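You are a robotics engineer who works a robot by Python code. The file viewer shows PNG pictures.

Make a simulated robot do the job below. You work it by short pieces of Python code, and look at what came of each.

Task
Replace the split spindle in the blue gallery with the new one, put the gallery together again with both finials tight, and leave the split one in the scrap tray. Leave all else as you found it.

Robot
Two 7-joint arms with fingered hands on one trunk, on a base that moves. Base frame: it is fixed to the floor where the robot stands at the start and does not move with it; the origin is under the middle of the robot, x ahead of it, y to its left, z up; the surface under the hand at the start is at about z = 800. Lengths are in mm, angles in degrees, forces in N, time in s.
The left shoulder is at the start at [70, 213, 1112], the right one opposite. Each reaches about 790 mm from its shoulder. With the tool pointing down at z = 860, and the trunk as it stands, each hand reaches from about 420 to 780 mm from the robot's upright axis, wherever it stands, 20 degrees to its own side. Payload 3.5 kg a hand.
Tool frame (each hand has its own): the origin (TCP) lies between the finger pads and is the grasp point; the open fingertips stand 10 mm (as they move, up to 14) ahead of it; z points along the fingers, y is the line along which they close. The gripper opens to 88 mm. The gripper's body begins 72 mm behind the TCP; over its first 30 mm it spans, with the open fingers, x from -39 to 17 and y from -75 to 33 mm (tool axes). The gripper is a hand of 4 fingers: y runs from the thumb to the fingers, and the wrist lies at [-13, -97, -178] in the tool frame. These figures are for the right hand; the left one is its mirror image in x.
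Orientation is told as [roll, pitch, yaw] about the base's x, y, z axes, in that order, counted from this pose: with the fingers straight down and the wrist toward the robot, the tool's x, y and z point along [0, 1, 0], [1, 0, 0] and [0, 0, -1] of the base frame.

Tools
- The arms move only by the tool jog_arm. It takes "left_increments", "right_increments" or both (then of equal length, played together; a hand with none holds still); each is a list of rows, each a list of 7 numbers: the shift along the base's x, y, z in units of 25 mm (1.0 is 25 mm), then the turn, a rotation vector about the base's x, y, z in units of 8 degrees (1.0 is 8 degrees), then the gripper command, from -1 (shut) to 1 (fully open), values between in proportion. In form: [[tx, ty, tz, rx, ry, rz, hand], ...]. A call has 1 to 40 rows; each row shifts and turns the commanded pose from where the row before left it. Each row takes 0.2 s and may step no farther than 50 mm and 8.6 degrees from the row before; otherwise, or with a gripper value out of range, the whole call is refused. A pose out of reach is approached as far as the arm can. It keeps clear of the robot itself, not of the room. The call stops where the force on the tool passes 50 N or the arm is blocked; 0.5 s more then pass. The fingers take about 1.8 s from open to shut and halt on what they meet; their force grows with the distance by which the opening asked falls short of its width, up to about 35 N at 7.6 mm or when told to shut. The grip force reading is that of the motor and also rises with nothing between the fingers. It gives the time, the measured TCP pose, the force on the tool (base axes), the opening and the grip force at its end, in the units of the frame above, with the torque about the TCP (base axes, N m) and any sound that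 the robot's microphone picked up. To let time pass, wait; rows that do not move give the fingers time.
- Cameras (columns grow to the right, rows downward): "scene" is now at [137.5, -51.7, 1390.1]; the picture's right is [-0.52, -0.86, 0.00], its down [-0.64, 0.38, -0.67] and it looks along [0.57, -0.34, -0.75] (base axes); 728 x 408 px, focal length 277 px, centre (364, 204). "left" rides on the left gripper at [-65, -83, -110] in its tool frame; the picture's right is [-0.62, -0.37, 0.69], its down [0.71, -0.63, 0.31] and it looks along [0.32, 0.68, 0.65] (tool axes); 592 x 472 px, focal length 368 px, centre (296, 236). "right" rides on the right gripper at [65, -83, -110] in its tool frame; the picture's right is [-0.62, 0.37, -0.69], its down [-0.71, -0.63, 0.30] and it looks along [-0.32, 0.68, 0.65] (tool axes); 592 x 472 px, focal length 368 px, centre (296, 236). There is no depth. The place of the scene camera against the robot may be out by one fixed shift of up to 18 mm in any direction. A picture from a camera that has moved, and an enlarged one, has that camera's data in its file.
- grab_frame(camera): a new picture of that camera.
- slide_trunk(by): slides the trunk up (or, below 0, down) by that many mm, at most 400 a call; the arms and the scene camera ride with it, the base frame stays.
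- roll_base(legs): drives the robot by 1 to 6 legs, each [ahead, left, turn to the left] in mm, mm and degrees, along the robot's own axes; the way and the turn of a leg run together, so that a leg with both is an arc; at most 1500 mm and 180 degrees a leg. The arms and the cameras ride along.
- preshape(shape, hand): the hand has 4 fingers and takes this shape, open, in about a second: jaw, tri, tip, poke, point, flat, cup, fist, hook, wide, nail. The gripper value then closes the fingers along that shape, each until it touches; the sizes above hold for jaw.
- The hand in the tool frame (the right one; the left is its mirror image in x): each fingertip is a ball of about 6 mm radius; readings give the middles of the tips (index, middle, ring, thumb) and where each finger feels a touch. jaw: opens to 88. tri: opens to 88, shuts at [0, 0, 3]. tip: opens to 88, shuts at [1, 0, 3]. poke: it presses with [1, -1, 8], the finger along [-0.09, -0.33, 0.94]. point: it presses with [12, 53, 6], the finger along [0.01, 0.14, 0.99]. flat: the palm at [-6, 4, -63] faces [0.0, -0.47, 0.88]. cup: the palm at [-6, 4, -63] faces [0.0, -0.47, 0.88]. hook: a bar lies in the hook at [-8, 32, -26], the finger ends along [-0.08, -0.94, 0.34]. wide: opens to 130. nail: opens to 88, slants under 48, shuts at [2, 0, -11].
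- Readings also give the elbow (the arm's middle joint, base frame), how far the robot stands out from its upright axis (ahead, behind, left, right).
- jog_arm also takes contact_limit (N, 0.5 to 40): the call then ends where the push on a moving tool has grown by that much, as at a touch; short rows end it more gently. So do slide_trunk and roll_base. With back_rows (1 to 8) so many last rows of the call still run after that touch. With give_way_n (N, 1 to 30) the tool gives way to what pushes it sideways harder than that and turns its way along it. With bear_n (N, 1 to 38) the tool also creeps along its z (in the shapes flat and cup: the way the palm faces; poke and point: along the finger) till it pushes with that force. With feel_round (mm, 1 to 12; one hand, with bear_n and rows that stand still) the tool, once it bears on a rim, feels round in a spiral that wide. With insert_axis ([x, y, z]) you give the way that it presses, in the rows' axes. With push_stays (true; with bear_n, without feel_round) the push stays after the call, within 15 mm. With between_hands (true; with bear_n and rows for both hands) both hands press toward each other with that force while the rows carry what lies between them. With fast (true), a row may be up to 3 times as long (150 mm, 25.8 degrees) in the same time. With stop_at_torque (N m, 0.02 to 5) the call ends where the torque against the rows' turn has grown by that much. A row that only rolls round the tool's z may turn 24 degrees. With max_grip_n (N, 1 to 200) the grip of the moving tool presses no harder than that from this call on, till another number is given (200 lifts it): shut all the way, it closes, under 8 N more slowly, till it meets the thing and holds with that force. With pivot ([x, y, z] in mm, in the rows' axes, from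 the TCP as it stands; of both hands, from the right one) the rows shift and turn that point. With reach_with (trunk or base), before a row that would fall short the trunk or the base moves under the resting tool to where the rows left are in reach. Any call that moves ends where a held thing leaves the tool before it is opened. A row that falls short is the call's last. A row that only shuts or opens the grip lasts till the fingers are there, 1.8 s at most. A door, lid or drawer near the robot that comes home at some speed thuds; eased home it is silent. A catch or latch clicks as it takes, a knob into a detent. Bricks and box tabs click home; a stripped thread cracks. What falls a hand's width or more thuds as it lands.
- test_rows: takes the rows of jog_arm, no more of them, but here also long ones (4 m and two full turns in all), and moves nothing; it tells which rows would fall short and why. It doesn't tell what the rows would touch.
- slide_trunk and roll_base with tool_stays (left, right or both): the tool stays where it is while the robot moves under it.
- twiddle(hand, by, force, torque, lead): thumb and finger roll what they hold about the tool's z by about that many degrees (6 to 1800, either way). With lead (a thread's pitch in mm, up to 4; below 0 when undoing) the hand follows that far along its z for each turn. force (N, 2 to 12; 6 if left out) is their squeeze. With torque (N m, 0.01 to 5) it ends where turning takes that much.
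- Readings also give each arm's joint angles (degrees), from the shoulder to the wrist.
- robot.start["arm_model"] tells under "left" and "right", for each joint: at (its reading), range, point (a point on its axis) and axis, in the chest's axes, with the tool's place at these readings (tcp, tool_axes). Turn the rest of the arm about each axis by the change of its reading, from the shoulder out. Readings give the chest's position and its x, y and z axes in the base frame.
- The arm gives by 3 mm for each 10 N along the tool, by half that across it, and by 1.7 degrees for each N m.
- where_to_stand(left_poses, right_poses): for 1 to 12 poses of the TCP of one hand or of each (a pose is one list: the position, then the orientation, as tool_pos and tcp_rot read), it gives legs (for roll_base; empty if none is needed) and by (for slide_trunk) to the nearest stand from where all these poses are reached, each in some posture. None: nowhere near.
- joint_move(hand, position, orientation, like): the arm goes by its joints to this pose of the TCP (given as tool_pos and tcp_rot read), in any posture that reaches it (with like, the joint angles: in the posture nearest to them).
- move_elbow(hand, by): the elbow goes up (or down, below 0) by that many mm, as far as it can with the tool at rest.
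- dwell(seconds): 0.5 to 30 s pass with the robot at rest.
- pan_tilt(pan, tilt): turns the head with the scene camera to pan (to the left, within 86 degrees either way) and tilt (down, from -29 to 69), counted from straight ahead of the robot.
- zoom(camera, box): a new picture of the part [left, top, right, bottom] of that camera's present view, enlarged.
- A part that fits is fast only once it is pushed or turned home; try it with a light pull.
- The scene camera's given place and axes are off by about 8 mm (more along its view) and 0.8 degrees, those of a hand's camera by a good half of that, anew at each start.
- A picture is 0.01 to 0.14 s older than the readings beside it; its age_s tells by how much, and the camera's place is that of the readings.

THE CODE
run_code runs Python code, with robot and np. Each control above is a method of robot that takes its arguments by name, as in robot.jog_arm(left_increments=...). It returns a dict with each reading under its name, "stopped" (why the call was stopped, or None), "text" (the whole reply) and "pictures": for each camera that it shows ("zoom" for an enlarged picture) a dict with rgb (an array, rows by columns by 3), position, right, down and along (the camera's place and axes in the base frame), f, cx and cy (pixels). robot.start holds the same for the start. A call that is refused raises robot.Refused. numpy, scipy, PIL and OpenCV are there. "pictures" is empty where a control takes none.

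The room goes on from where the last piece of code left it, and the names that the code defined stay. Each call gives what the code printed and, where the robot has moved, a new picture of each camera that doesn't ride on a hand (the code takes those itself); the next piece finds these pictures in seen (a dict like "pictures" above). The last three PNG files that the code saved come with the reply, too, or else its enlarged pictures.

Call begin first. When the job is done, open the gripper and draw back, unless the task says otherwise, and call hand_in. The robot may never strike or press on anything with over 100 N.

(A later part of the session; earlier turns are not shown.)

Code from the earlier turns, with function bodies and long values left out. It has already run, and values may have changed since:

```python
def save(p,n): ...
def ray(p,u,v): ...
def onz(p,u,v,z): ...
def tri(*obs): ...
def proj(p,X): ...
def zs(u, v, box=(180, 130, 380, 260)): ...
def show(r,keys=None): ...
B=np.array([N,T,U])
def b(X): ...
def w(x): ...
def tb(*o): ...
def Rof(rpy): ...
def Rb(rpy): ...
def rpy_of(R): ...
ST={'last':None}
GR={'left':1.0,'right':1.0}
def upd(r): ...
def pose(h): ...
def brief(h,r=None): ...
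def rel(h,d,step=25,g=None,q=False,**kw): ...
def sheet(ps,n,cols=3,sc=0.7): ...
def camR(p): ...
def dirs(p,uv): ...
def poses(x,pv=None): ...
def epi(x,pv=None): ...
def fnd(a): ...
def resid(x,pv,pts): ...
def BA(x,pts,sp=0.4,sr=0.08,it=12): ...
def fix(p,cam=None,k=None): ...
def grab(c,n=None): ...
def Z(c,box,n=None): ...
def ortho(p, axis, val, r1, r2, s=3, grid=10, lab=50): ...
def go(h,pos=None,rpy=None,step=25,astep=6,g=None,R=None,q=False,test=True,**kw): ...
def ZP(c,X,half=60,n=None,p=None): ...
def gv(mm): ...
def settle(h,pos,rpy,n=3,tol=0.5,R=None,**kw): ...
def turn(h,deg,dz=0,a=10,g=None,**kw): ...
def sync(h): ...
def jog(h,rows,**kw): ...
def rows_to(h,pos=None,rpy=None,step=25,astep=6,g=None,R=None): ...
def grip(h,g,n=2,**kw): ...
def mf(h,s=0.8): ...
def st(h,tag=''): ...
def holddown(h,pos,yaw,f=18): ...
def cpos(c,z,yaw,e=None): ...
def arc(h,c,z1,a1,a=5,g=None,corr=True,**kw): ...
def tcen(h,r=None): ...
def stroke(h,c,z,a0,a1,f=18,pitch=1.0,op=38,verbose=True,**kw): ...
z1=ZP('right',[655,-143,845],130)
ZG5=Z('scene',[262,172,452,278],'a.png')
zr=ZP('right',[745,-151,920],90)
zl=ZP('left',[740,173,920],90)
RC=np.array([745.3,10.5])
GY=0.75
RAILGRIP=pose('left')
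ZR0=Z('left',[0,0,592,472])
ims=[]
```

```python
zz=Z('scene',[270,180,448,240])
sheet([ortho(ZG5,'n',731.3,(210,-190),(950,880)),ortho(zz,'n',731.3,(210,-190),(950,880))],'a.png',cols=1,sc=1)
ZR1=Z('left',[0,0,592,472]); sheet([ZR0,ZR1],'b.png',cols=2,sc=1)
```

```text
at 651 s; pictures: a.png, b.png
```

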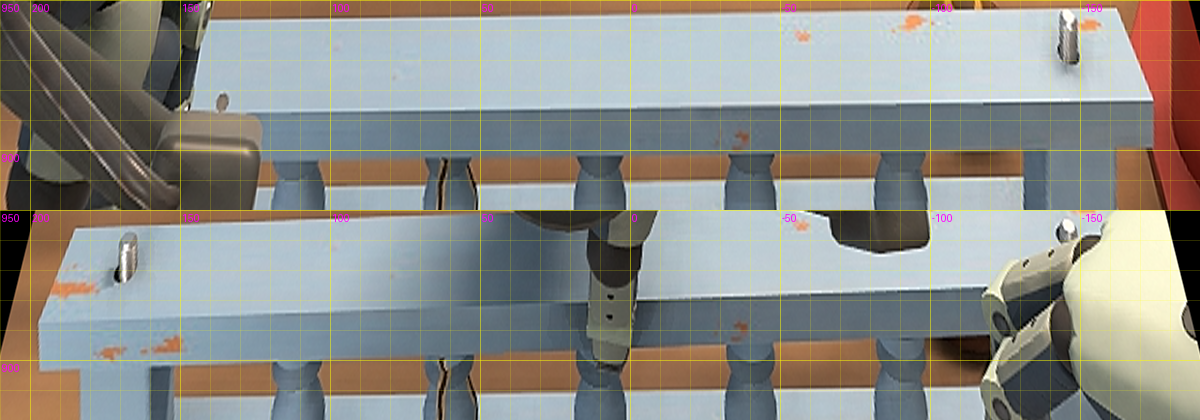

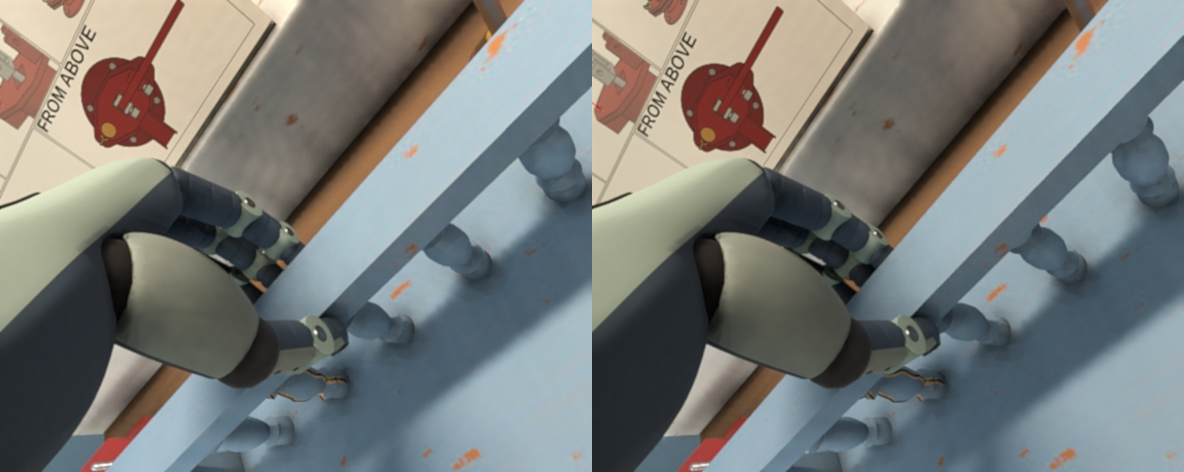

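```python
def rot(h,v,n=2,**kw):
    v=w(v); return jog(h,[[0,0,0,*map(float,v/n/8),GR[h]]]*n,**kw)
def fm(h,n=5):
    Fs=[];Ms=[]
    for i in range(n):
        r=upd(robot.dwell(seconds=0.5));Fs.append(r[h+'_mean force']);Ms.append(r[h+'_moment'])
    return (B@np.mean(Fs,0)).round(2),(B@np.mean(Ms,0)).round(3)
print(fm('left'))
rot('left',[1.2,0,0]); print(fm('left'),rpy_of(B@pose('left')[1]))
for k in range(5):
    F_,M_=fm('left')
    if abs(M_[2])<0.03: break
    rot('left',[0,0,0.5*np.sign(M_[2])]); print(M_,'->',rpy_of(B@pose('left')[1]))
print(F_,M_); st('left')
zz=Z('scene',[270,180,448,240])
sheet([ortho(ZG5,'n',731.3,(210,-190),(950,880)),ortho(zz,'n',731.3,(210,-190),(950,880))],'a.png',cols=1,sc=1)
```

```text
(array([ 0.67, -0.37, -1.43]), array([-0.023, -0.007, -0.112]))
(array([ 0.39, -0.72, -0.84]), array([-0.025,  0.003, -0.092])) [1.30000000e+00 1.27222187e-14 3.00000000e-01]
[-0.041 -0.009 -0.1  ] -> [1.4 0.1 0.2]
[-0.024 -0.003 -0.07 ] -> [ 1.3  0.1 -0.4]
[-0.018 -0.004 -0.04 ] -> [ 1.4  0.3 -0.8]
[ 0.02  0.17 -0.95] [0.004 0.009 0.008]
 [745.8   7.2 913.4] yaw -0.9 F [-0.1  0.  -0.7] Mz 0.05 op 18.7 gf 19.7 touch [[-6.3, 12.3, 2.3], [10.1, 12.2, 4.7], [24.4, 12.0, -0.1], [-0.3, -16.2, 3.4]]
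at 669 s; pictures: scene, a.png
```

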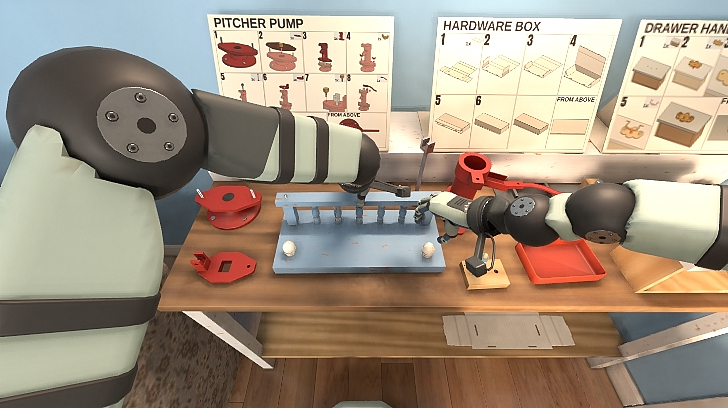

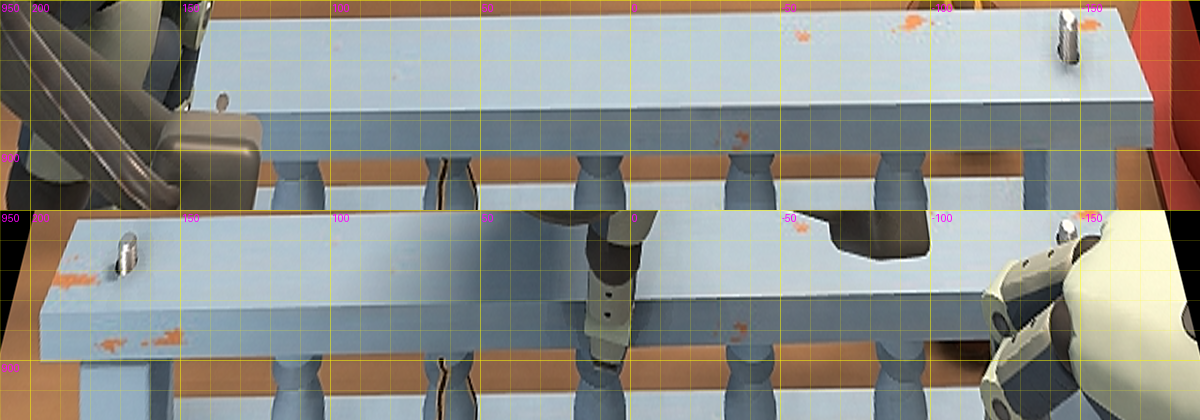

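```python
rot('left',[0.3,0,0])
ims=[];log=[]
for d in (5,5,6,6,8):
    r=rel('left',[0,0,d],step=1,contact_limit=3,q=True); F_,M_=fm('left',3); p,R=pose('left'); print(b(p),rpy_of(B@R).round(1),F_,M_,r['stopped'])
    log.append((p,R))
    ims.append(Z('scene',[262,172,452,232])['rgb'][:260])
    if r['stopped'] or F_[2]<-2.5: break
sheet(ims,'a.png',cols=2,sc=0.9); ZP('right',[745,10,890],150,'b.png');
```

```text
[745.2   7.  920.1] [ 1.4  0.1 -0.7] [ 2.09  0.84 -1.39] [-0.024 -0.032  0.   ] None
left pos [745.6   7.  925.3] rpy [ 1.4  0.2 -0.8] F [ 1.4 -0.6 -1.3] M [-0.03  0.   -0.04] open 19.8 gf 20.3 stop stopped in row 5 (left hand): the force on the tool changed by as much as was asked; the commanded pose now lies on the row's line, as far along as the tool got
   > left_touch: [[-4.3, 11.8, 3.2], [9.2, 11.8, 3.5], [23.2, 11.5, 0.2], [-0.3, -15.9, 3.0]]
   > stopped in row 5 (left hand): the force on the tool changed by as much as was asked; the commanded pose now lies on the row's line, as far along as the tool got
[745.7   7.  925.2] [ 1.4  0.1 -0.8] [-0.2  -0.8  -1.24] [-0.011 -0.013 -0.01 ] stopped in row 5 (left hand): the force on the tool changed by as much as was asked; the commanded pose now lies on the row's line, as far along as the tool got
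at 676 s; pictures: scene, a.png, b.png
```

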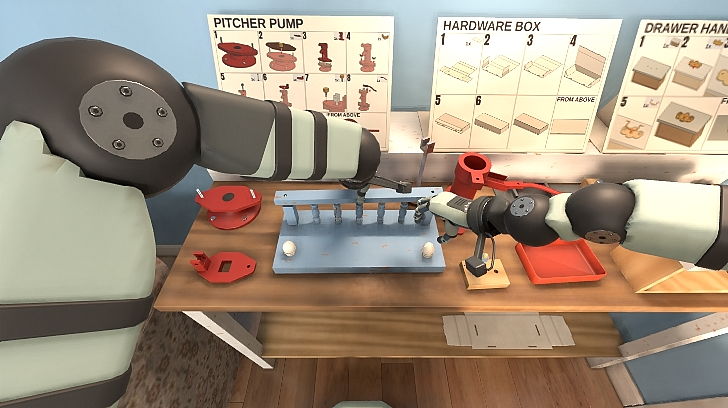

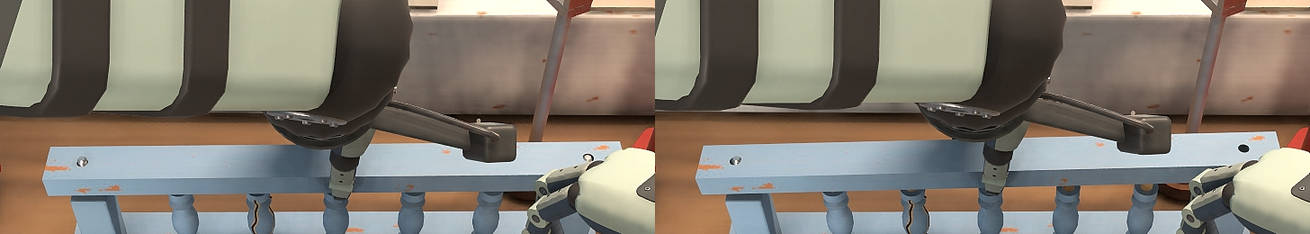

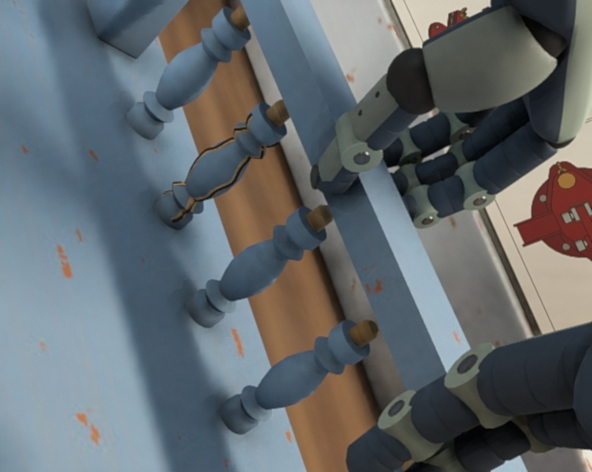

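```python
grip('left',-1,n=3,max_grip_n=30); print(fm('left',3))
rot('left',[1.5,0,0]); print(fm('left',3))
ims=[]
for d in (4,4,5,7):
    r=rel('left',[0,0,d],step=1,contact_limit=4,q=True); F_,M_=fm('left',3); p,R=pose('left'); print(b(p),rpy_of(B@R).round(1),F_,M_,r['stopped'])
    log.append((p,R))
    ims.append(ortho(Z('scene',[262,165,452,232]),'n',731.3,(210,-190),(975,900)))
    if F_[2]<-2.5: break
sheet(ims,'a.png',cols=1,sc=1); ZP('right',[745,10,890],150,'b.png');
```

```text
(array([ 1.24, -1.46, -1.1 ]), array([ 0.003,  0.001, -0.177]))
(array([ 1.14, -3.15, -1.41]), array([-0.022, -0.008, -0.147]))
[745.4   8.1 927.3] [ 2.7  0.1 -1. ] [-0.35 -4.02 -1.28] [-0.044  0.001 -0.02 ] None
[745.8   9.3 932.3] [ 2.9  0.1 -0.8] [-0.02 -0.98 -1.35] [-0.028  0.004  0.023] None
[745.4   7.8 936.2] [ 2.9  0.1 -1.1] [ 0.8  -1.52 -1.2 ] [ 0.001 -0.02  -0.083] None
[747.5   8.1 944.8] [ 2.8  0.  -1.1] [ 0.4  -0.42 -1.2 ] [-0.037  0.012 -0.11 ] None
at 693 s; pictures: scene, a.png, b.png
```

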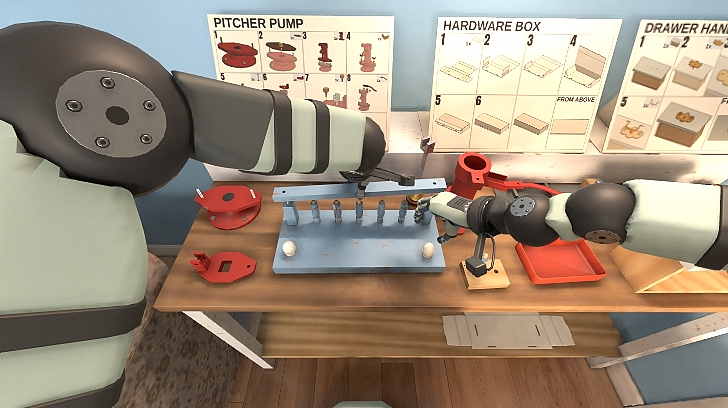

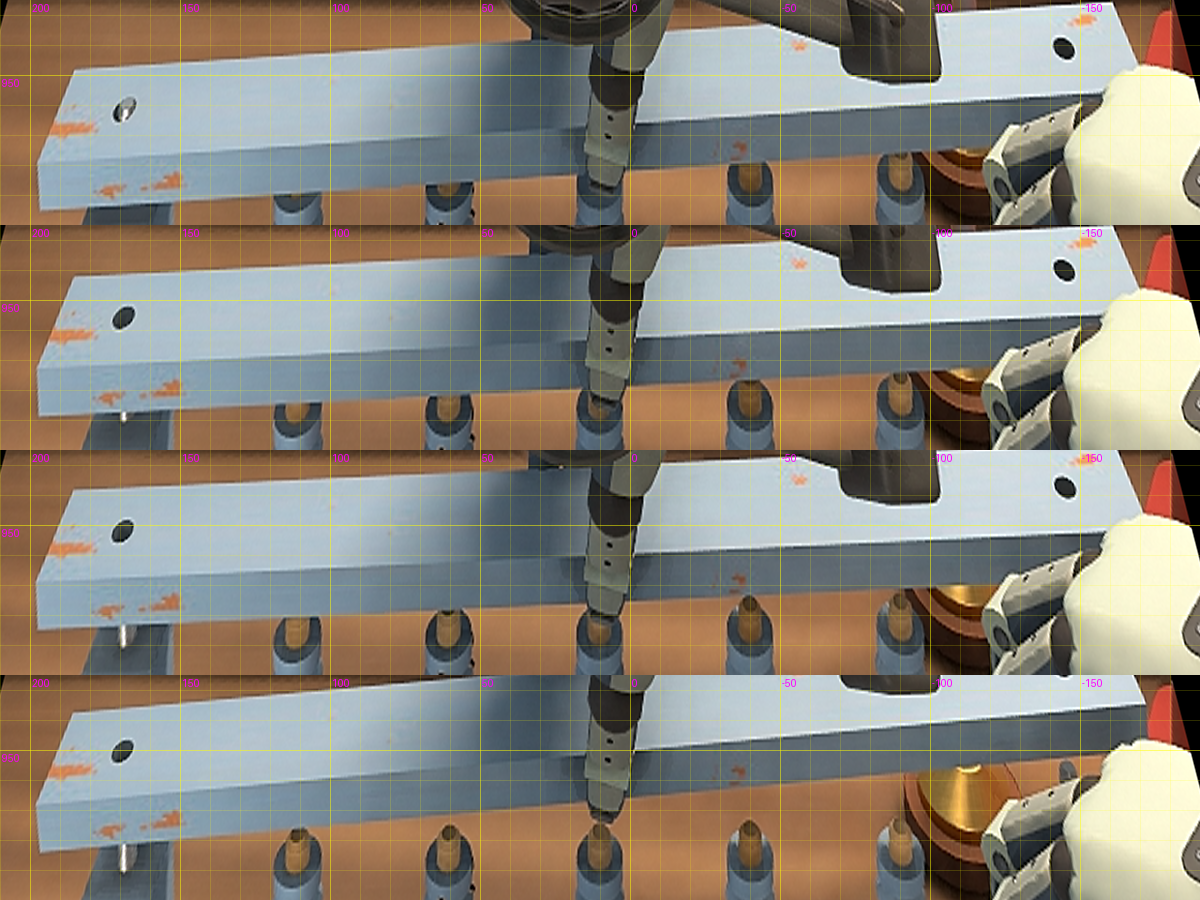

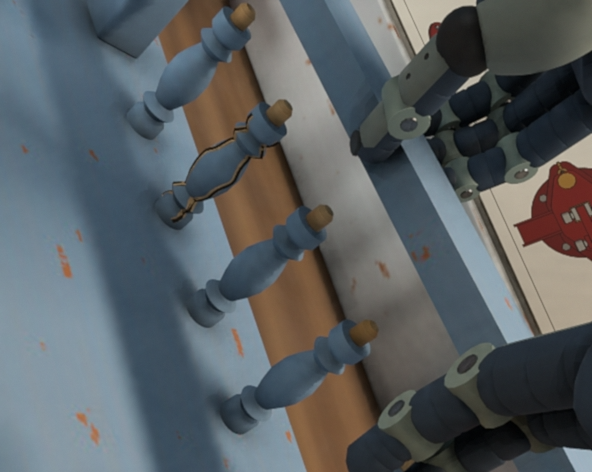

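```python
for k in range(6):
    F_,M_=fm('left',4)
    if abs(M_[2])<0.025: break
    rot('left',[0,0,0.4*np.sign(M_[2])]); print(F_,M_,'->',rpy_of(B@pose('left')[1]).round(1))
print(F_,M_); st('left'); print(ST['last']['left_fingertips'])
ims=[ortho(Z('scene',[262,160,452,232]),'n',731.3,(210,-190),(985,900))]
rot('left',[2,0,0],n=4); print(fm('left',4))
ims.append(ortho(Z('scene',[262,160,452,232]),'n',731.3,(210,-190),(985,900)))
sheet(ims,'a.png',cols=1,sc=1); ZR2=Z('left',[0,0,592,472]); sheet([ZR0,ZR2],'b.png',cols=2,sc=1)
```

```text
[ 0.55  0.13 -1.23] [-0.05  -0.016 -0.09 ] -> [ 2.8  0.  -1.1]
[ 0.72  0.12 -1.41] [-0.036 -0.023 -0.082] -> [ 2.9  0.2 -1.7]
[-0.03  0.04 -0.88] [-0.001  0.018  0.007]
 [744.5   6.9 943.8] yaw -1.6 F [ 0.3 -0.2 -0.6] Mz 0.03 op 17.0 gf 30.2 touch [[-1.4, 13.1, 2.8], [8.3, 11.4, 3.5], [23.2, 7.7, -0.8], [-1.7, -16.1, 3.4]] 
[[-1.1, 15.3, 2.6], [8.7, 13.5, 3.4], [23.9, 12.6, -1.3], [-1.9, -19.2, 3.5]]
(array([-0.  , -0.04, -1.13]), array([ 0.011, -0.003,  0.008]))
at 703 s; pictures: scene, a.png, b.png
```

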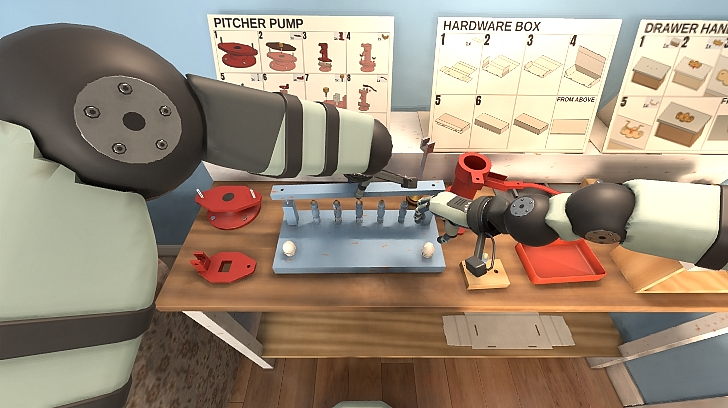

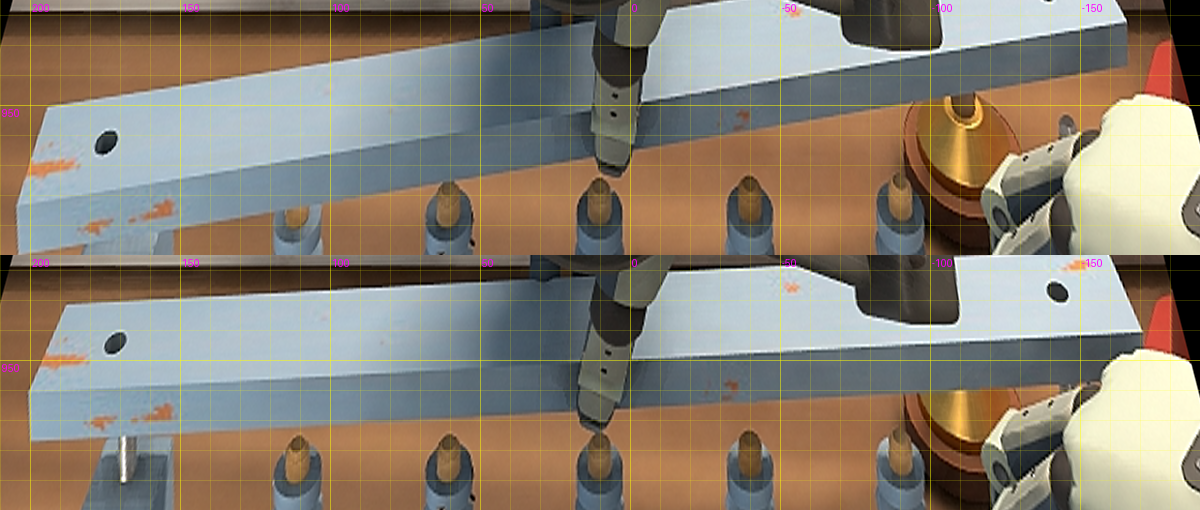

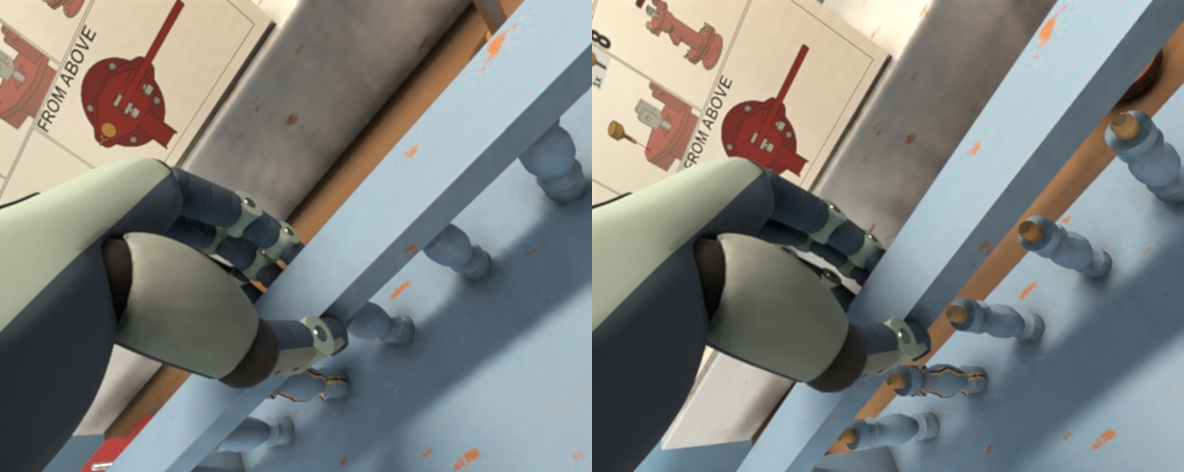

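```python
r=rel('left',[0,0,45],step=3,contact_limit=3,q=True); print(fm('left',3)); st('left')
ims=[]
for k in range(3):
    ims.append(grab('left')); upd(robot.dwell(seconds=2)); st('left')
sheet([ZR2]+ims,'b.png',cols=2,sc=1); Z('scene',[262,150,452,260],'a.png');
```

```text
(array([ 0.1 , -0.05, -0.84]), array([-0.012,  0.008,  0.023]))
 [745.7   7.5 989.2] yaw -1.5 F [-0.1  0.  -1.1] Mz 0.05 op 16.8 gf 30.1 touch [[-6.2, 13.4, 2.1], [9.3, 10.9, 2.7], [23.6, 10.7, 0.2], [-1.0, -16.4, 3.2]] 
 [745.7   7.5 989.2] yaw -1.5 F [ 0.1  0.1 -1. ] Mz -0.01 op 15.0 gf 30.1 touch [[-13.6, 9.7, 1.7], [8.2, 12.3, 4.8], [24.2, 12.9, 0.9], [0.7, -16.2, 3.6]] 
 [745.7   7.5 989.2] yaw -1.5 F [ 0.   0.  -1.1] Mz -0.02 op 15.1 gf 29.9 touch [[-8.2, 11.1, 3.4], [7.5, 10.6, 3.3], [22.6, 10.9, -0.2], [0.1, -17.2, 2.8]] 
 [745.7   7.5 989.2] yaw -1.5 F [ 0.2  0.1 -1.1] Mz 0.02 op 15.1 gf 29.6 touch [[-4.9, 12.7, 3.2], [9.2, 10.8, 4.0], [21.5, 9.7, -0.6], [0.7, -16.9, 3.1]]
at 714 s; pictures: scene, b.png, a.png
```

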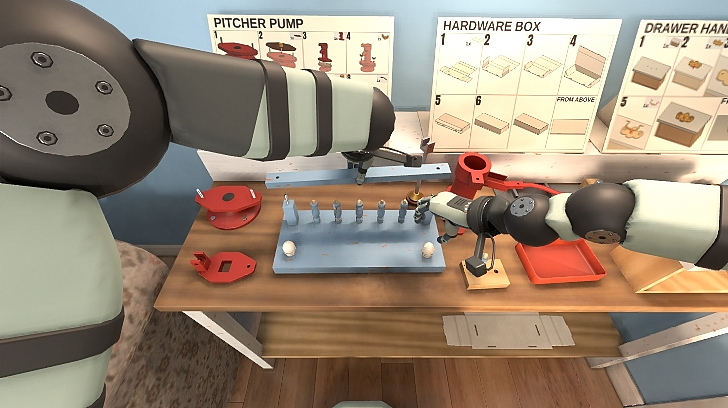

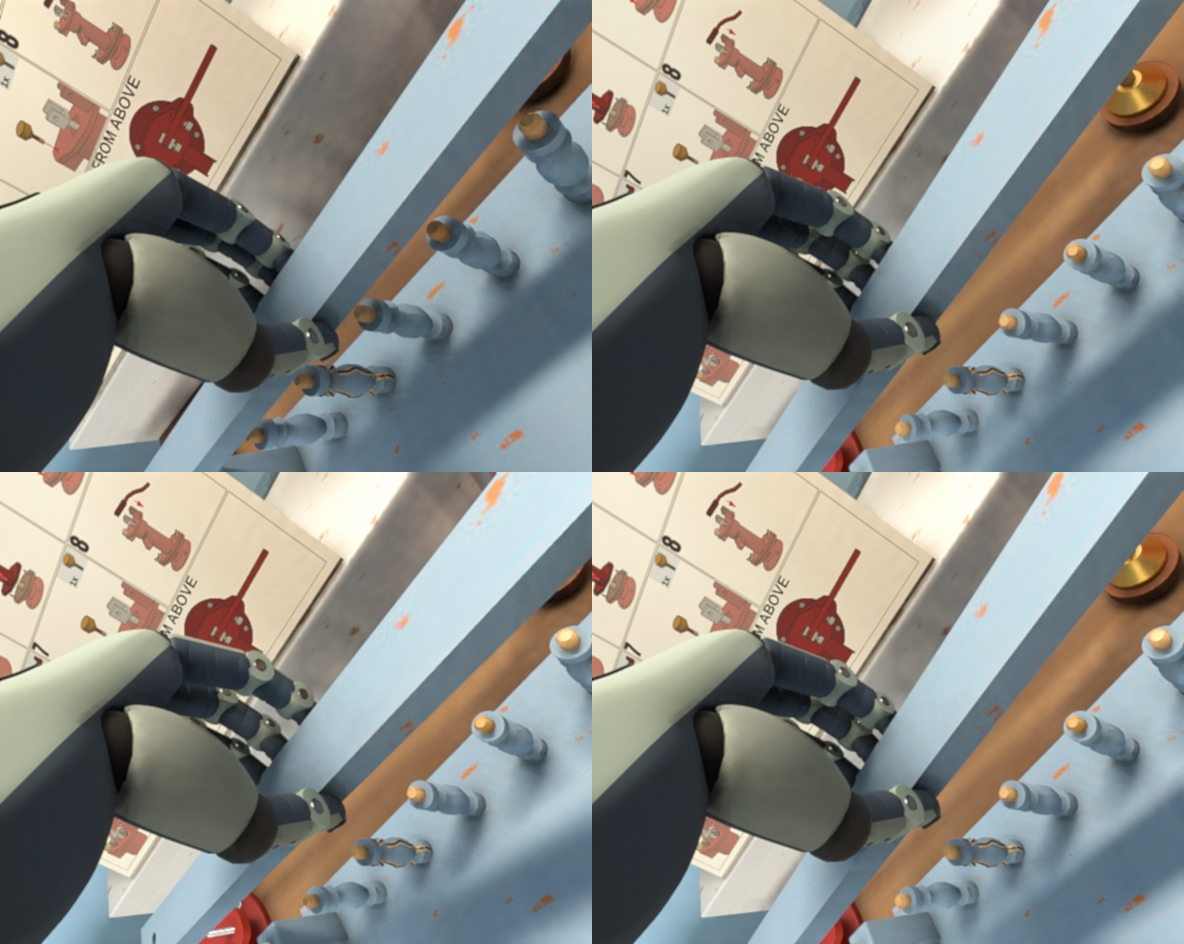

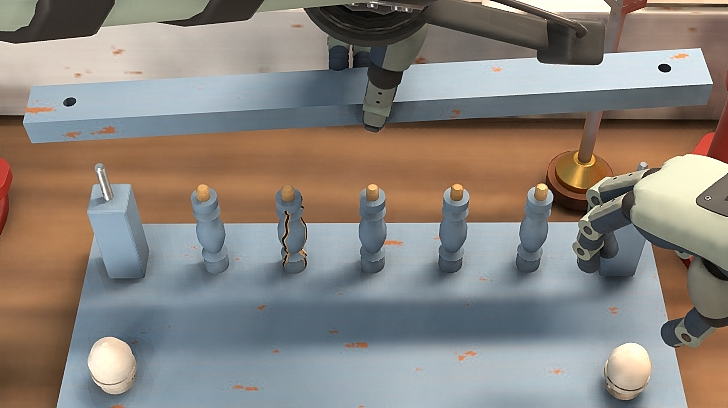

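```python
grip('left',-1,n=3,max_grip_n=15)
ims=[]
for k in range(4):
    upd(robot.dwell(seconds=1.3)); st('left'); ims.append(grab('left'))
sheet(ims,'b.png',cols=2,sc=0.8); Z('scene',[255,150,460,265],'a.png')
print(robot.test_rows(left_increments=rows_to('left',[578,8,985],[3,0,-2])[:]+[[0,0,-1,0,0,0,-1]]*7)['text'])
print(robot.where_to_stand(left_poses=[[*w([578,120,812]),0,0,-12.3]],right_poses=[[*w([578,-100,812]),0,0,-12.3]])['text'])
```

```text
[745.7   7.5 989.2] yaw -1.5 F [ 0.   0.1 -1.2] Mz 0.02 op 19.0 gf 15.0 touch [[-5.0, 12.0, 3.5], [7.4, 10.9, 4.1], [23.2, 9.5, -0.3], [0.5, -15.7, 3.0]] 
 [745.7   7.5 989.2] yaw -1.5 F [ 0.1 -0.1 -1.4] Mz 0.0 op 19.0 gf 14.9 touch [[-5.2, 12.6, 2.7], [7.9, 11.0, 4.1], [23.2, 9.2, -1.9], [0.0, -15.8, 3.3]] 
 [745.7   7.5 989.2] yaw -1.5 F [ 0.1 -0.2 -0.9] Mz -0.01 op 19.1 gf 15.4 touch [[-5.4, 11.4, 3.5], [7.8, 11.0, 4.1], [21.9, 8.7, -1.7], [0.1, -16.1, 3.6]] 
 [745.7   7.5 989.2] yaw -1.5 F [ 0.2 -0.1 -1.2] Mz 0.02 op 19.1 gf 14.6 touch [[-4.6, 11.9, 3.1], [8.3, 10.5, 4.9], [22.1, 9.2, -1.4], [0.5, -15.7, 3.0]] 
every row is in reach
left fingertips at the last pose, as now bent (base frame): [[581.0, -122.0, 806.0], [583.0, -109.0, 806.0], [585.0, -96.0, 812.0], [547.0, -110.0, 807.0]]
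legs: []
by: 0.0
at 721 s; pictures: scene, b.png, a.png
```

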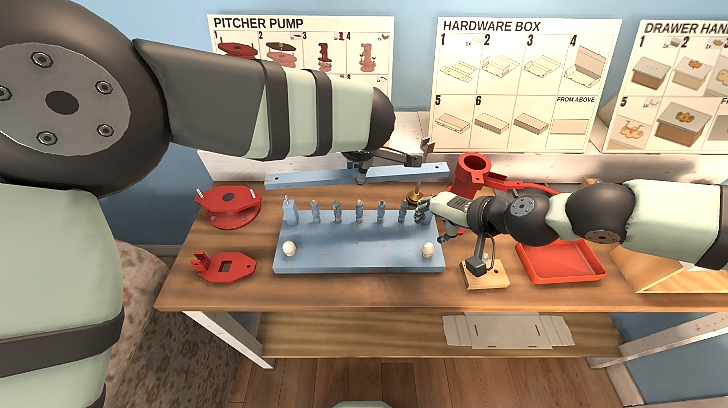

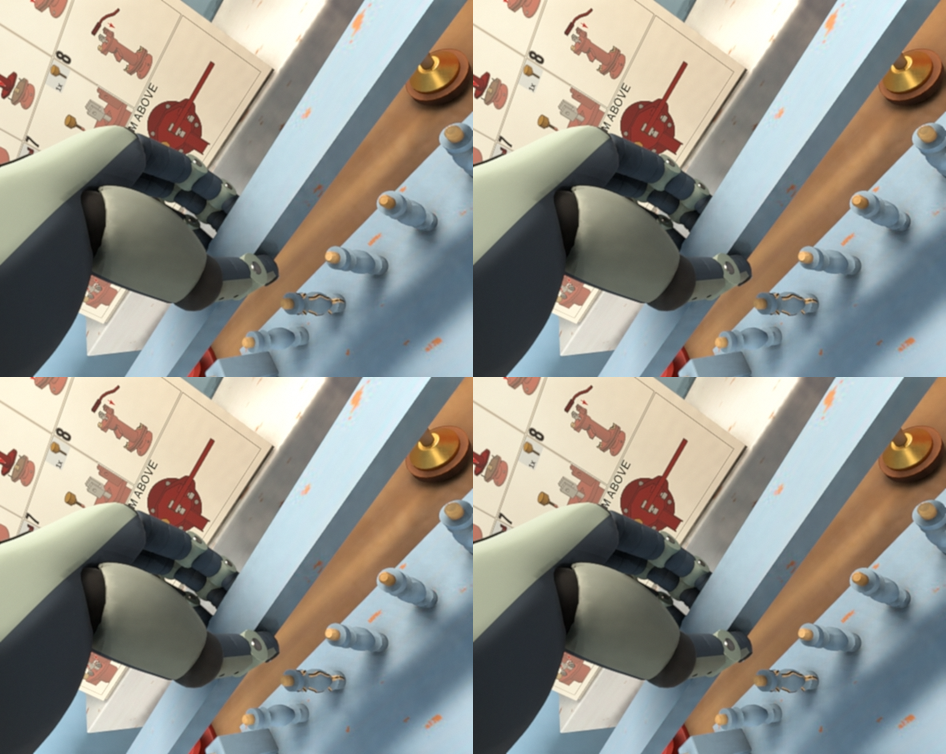

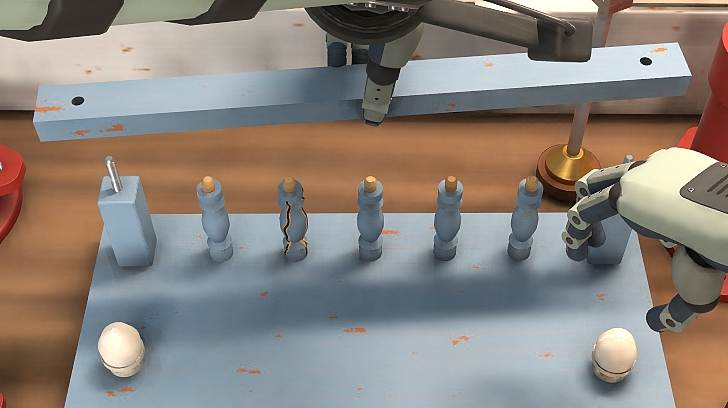

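```python
go('right',[625,-200,975],[0,-8,35],q=True)
go('right',[620,-320,1000],[0,0,45])
go('left',[660,12,985],[4.8,0,-5.8],step=10,astep=1,q=True)
go('left',[576,12,930],[4.8,0,-5.8],step=10,q=True)
go('left',[576,12,860],[4.8,0,-5.8],step=8,contact_limit=3); upd(robot.dwell(seconds=0.5))
zz=Z('scene',[250,200,470,320],'a.png'); pr=grab('right','b.png')
save({'rgb':ortho(zz,'z',865,(230,-210),(640,520),s=2.8)},'c.png')
```

```text
right pos [ 619.2 -321.9 1002.4] rpy [ 0.1 -0.1 44.6] F [-0.3 -0.1  0. ] M [-0.    0.02 -0.01] open 43.5 gf 0.1 stop None
   > left_touch: [[-4.2, 12.0, 3.4], [8.1, 10.9, 3.8], [21.4, 9.3, -1.0], [-0.3, -15.9, 3.6]]
left pos [579.4  14.2 932.9] rpy [ 5.   0.  -5.8] F [-0.1 -0.2  0.9] M [-0.02 -0.02 -0.01] open 1.1 gf 0.1 stop stopped in row 11 (left hand): the held thing left the tool; the commanded pose is now the measured one
   > heard: thud
   > stopped in row 11 (left hand): the held thing left the tool; the commanded pose is now the measured one
left pos [574.1  13.1 861.7] rpy [ 5.   0.1 -5.8] F [ 0.6 -0.4  0.3] M [-0.02  0.06  0.01] open 0.0 gf 14.9 stop None
at 734 s; pictures: scene, a.png, b.png, c.png
```

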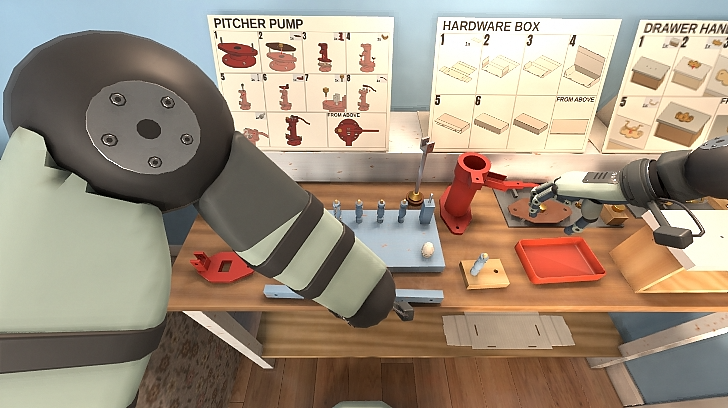

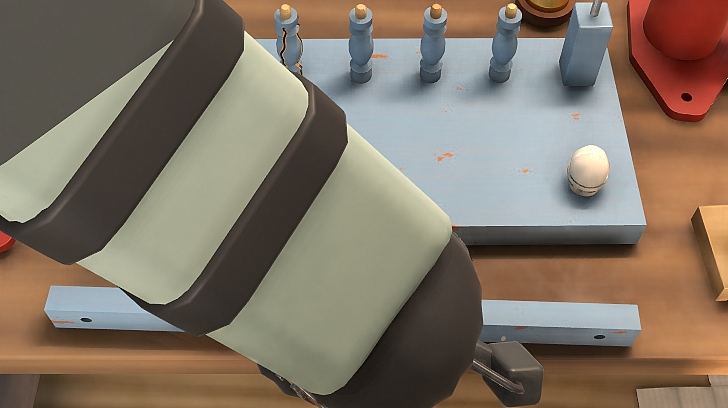

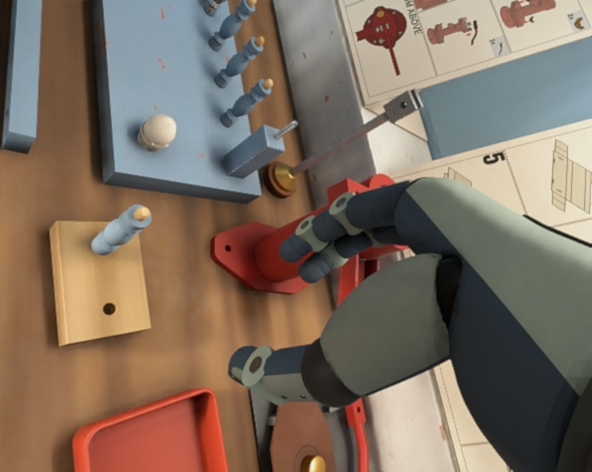

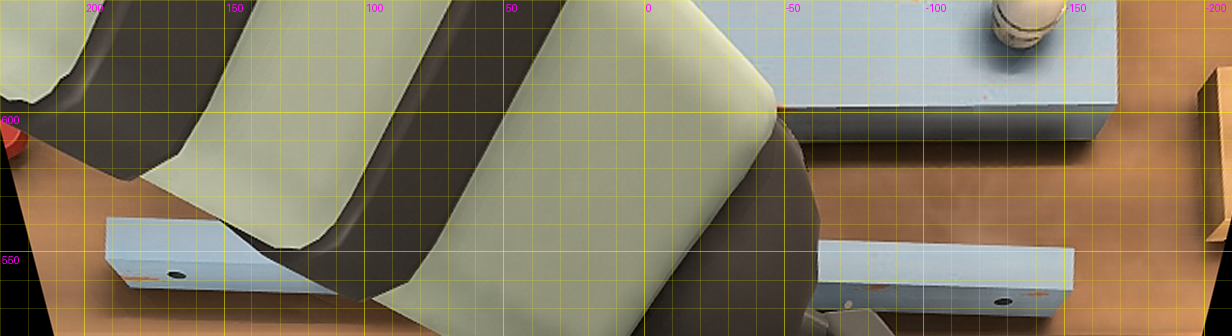

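```python
sync('left')
rel('left',[0,0,100],step=20,q=True)
go('left',[600,260,1000],[0,0,-35],g=0)
upd(robot.dwell(seconds=0.5))
zz=Z('scene',[245,180,475,315],'a.png'); pl=grab('left','b.png')
sheet([ortho(zz,'z',828,(230,-210),(680,520),s=2.8),ortho(zz,'z',800,(230,-210),(640,520),s=2.8)],'c.png',cols=1,sc=1)
```

```text
left pos [602.1 259.5 996.6] rpy [ -0.3  -0.3 -34.6] F [0.2 0.7 0. ] M [-0.01  0.01 -0.01] open 43.4 gf 0.2 stop None
at 742 s; pictures: scene, a.png, b.png, c.png
```

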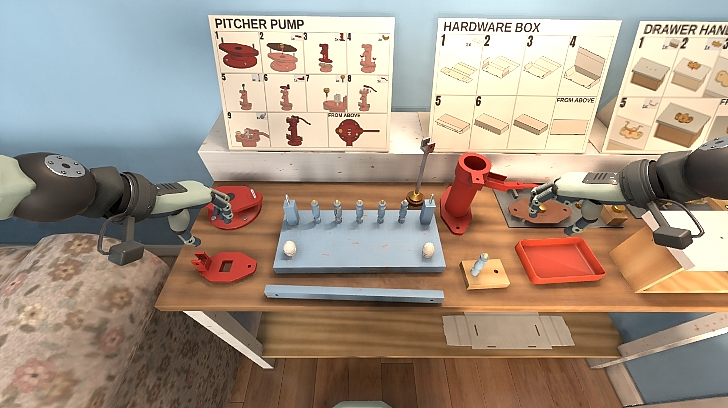

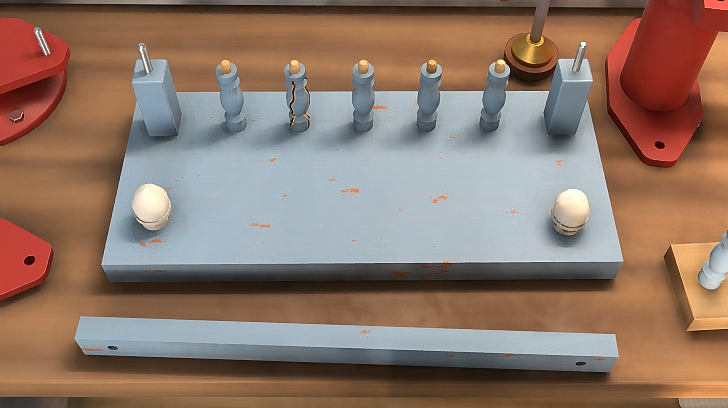

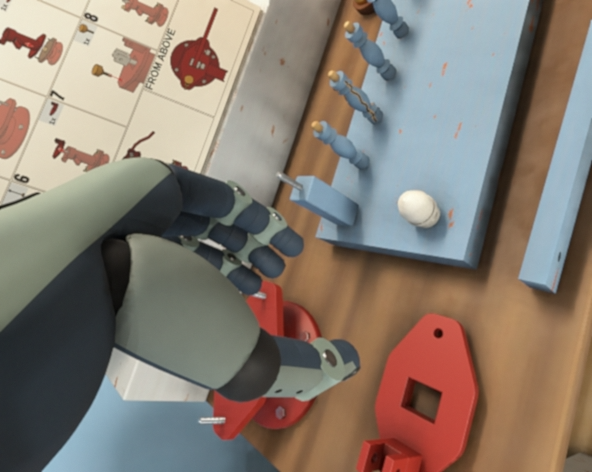

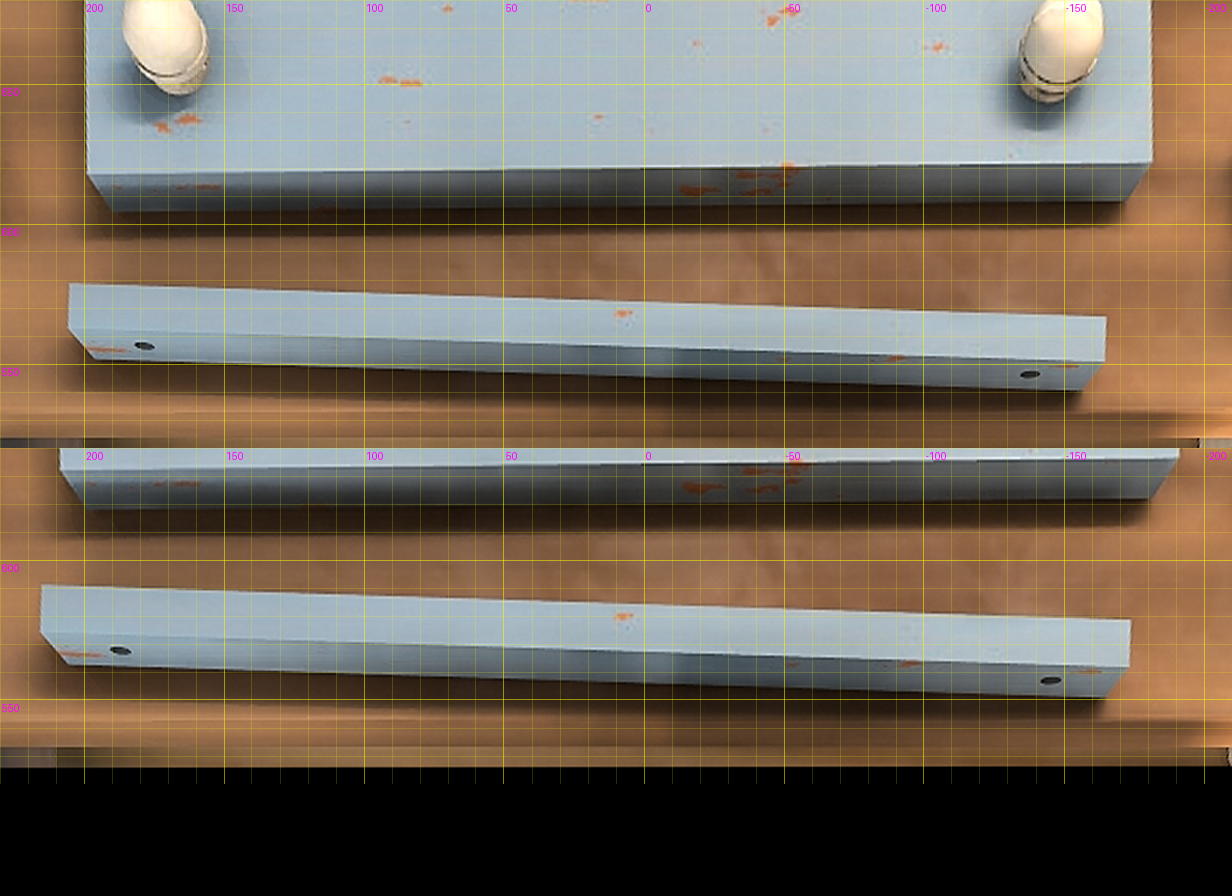

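```python
go('right',[620,-60,1000],[0,0,20],g=gv(36),q=True)
go('right',[745,62,975],[0,0,20]); upd(robot.dwell(seconds=0.5))
pr=grab('right','a.png'); zr=ZP('right',[745,62,870],110); zl=ZP('left',[745,62,870],70); zs_=ZP('scene',[745,62,870],35)
sheet([ortho(q,'z',908,(90,30),(775,715),s=7,grid=5,lab=10) for q in (zr,zl,zz)],'b.png',sc=1)
sheet([zr,zl],'c.png',cols=2,sc=1)
```

```text
right pos [743.4  61.  976.9] rpy [-0.2  0.  19.9] F [ 0.1  0.3 -0.4] M [ 0.02  0.01 -0.01] open 37.0 gf 0.2 stop None
at 748 s; pictures: scene, a.png, b.png, c.png
```

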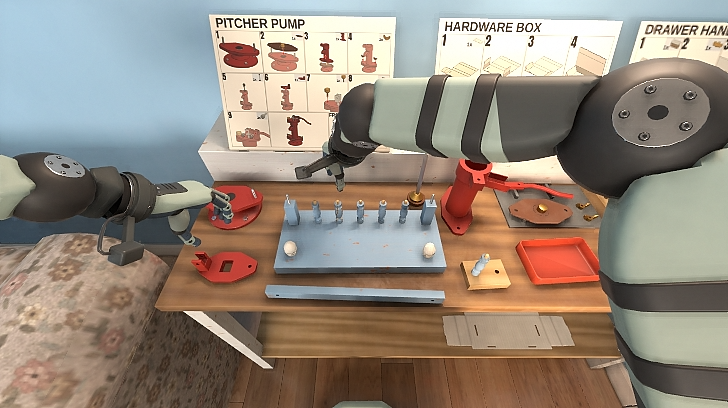

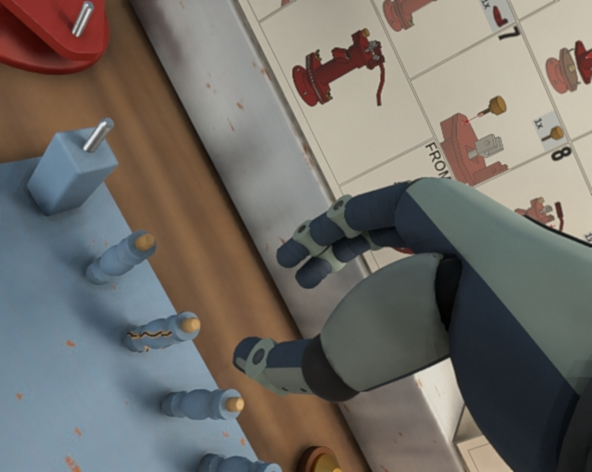

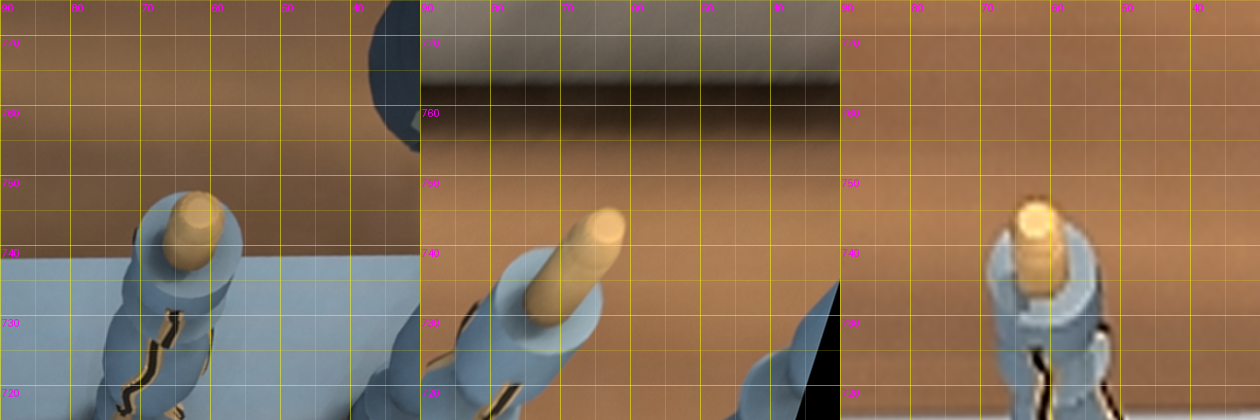

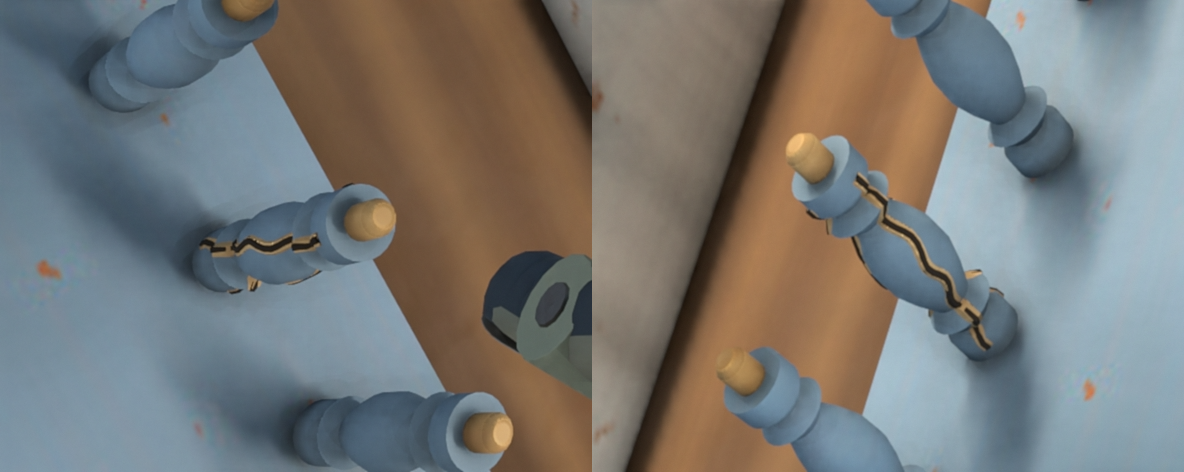

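```python
SP=np.array([745.0,61.6])
go('right',cpos(SP,925,20,1),[0,0,20],q=True)
go('right',cpos(SP,896.5,20,1),[0,0,20],step=5,contact_limit=3)
z0=ZP('right',[*SP,875],130)
grip('right',-1,n=4,max_grip_n=10); st('right'); print(ST['last']['right_fingertips'])
z1=ZP('right',[*SP,875],130); zl=ZP('left',[*SP,870],70)
sheet([z0,z1,zl],'a.png',cols=2,sc=1)
```

```text
right pos [745.2  62.2 897.8] rpy [-0.2 -0.1 19.9] F [ 0.5 -0.1 -0.1] M [ 0.    0.   -0.02] open 37.0 gf 0.1 stop None
 [745.6  62.3 899.1] yaw 19.9 F [0.  0.1 0.2] Mz 0.0 op 9.3 gf 7.3 touch [[6.0, 6.6, 3.3], [-3.8, 4.3, 3.0], None, [0.9, -7.8, 3.4]] 
[[8.4, 9.5, 3.4], [-8.3, 6.8, 2.3], [-21.3, -5.9, -50.1], [0.0, -11.1, 2.4]]
at 753 s; pictures: scene, a.png
```

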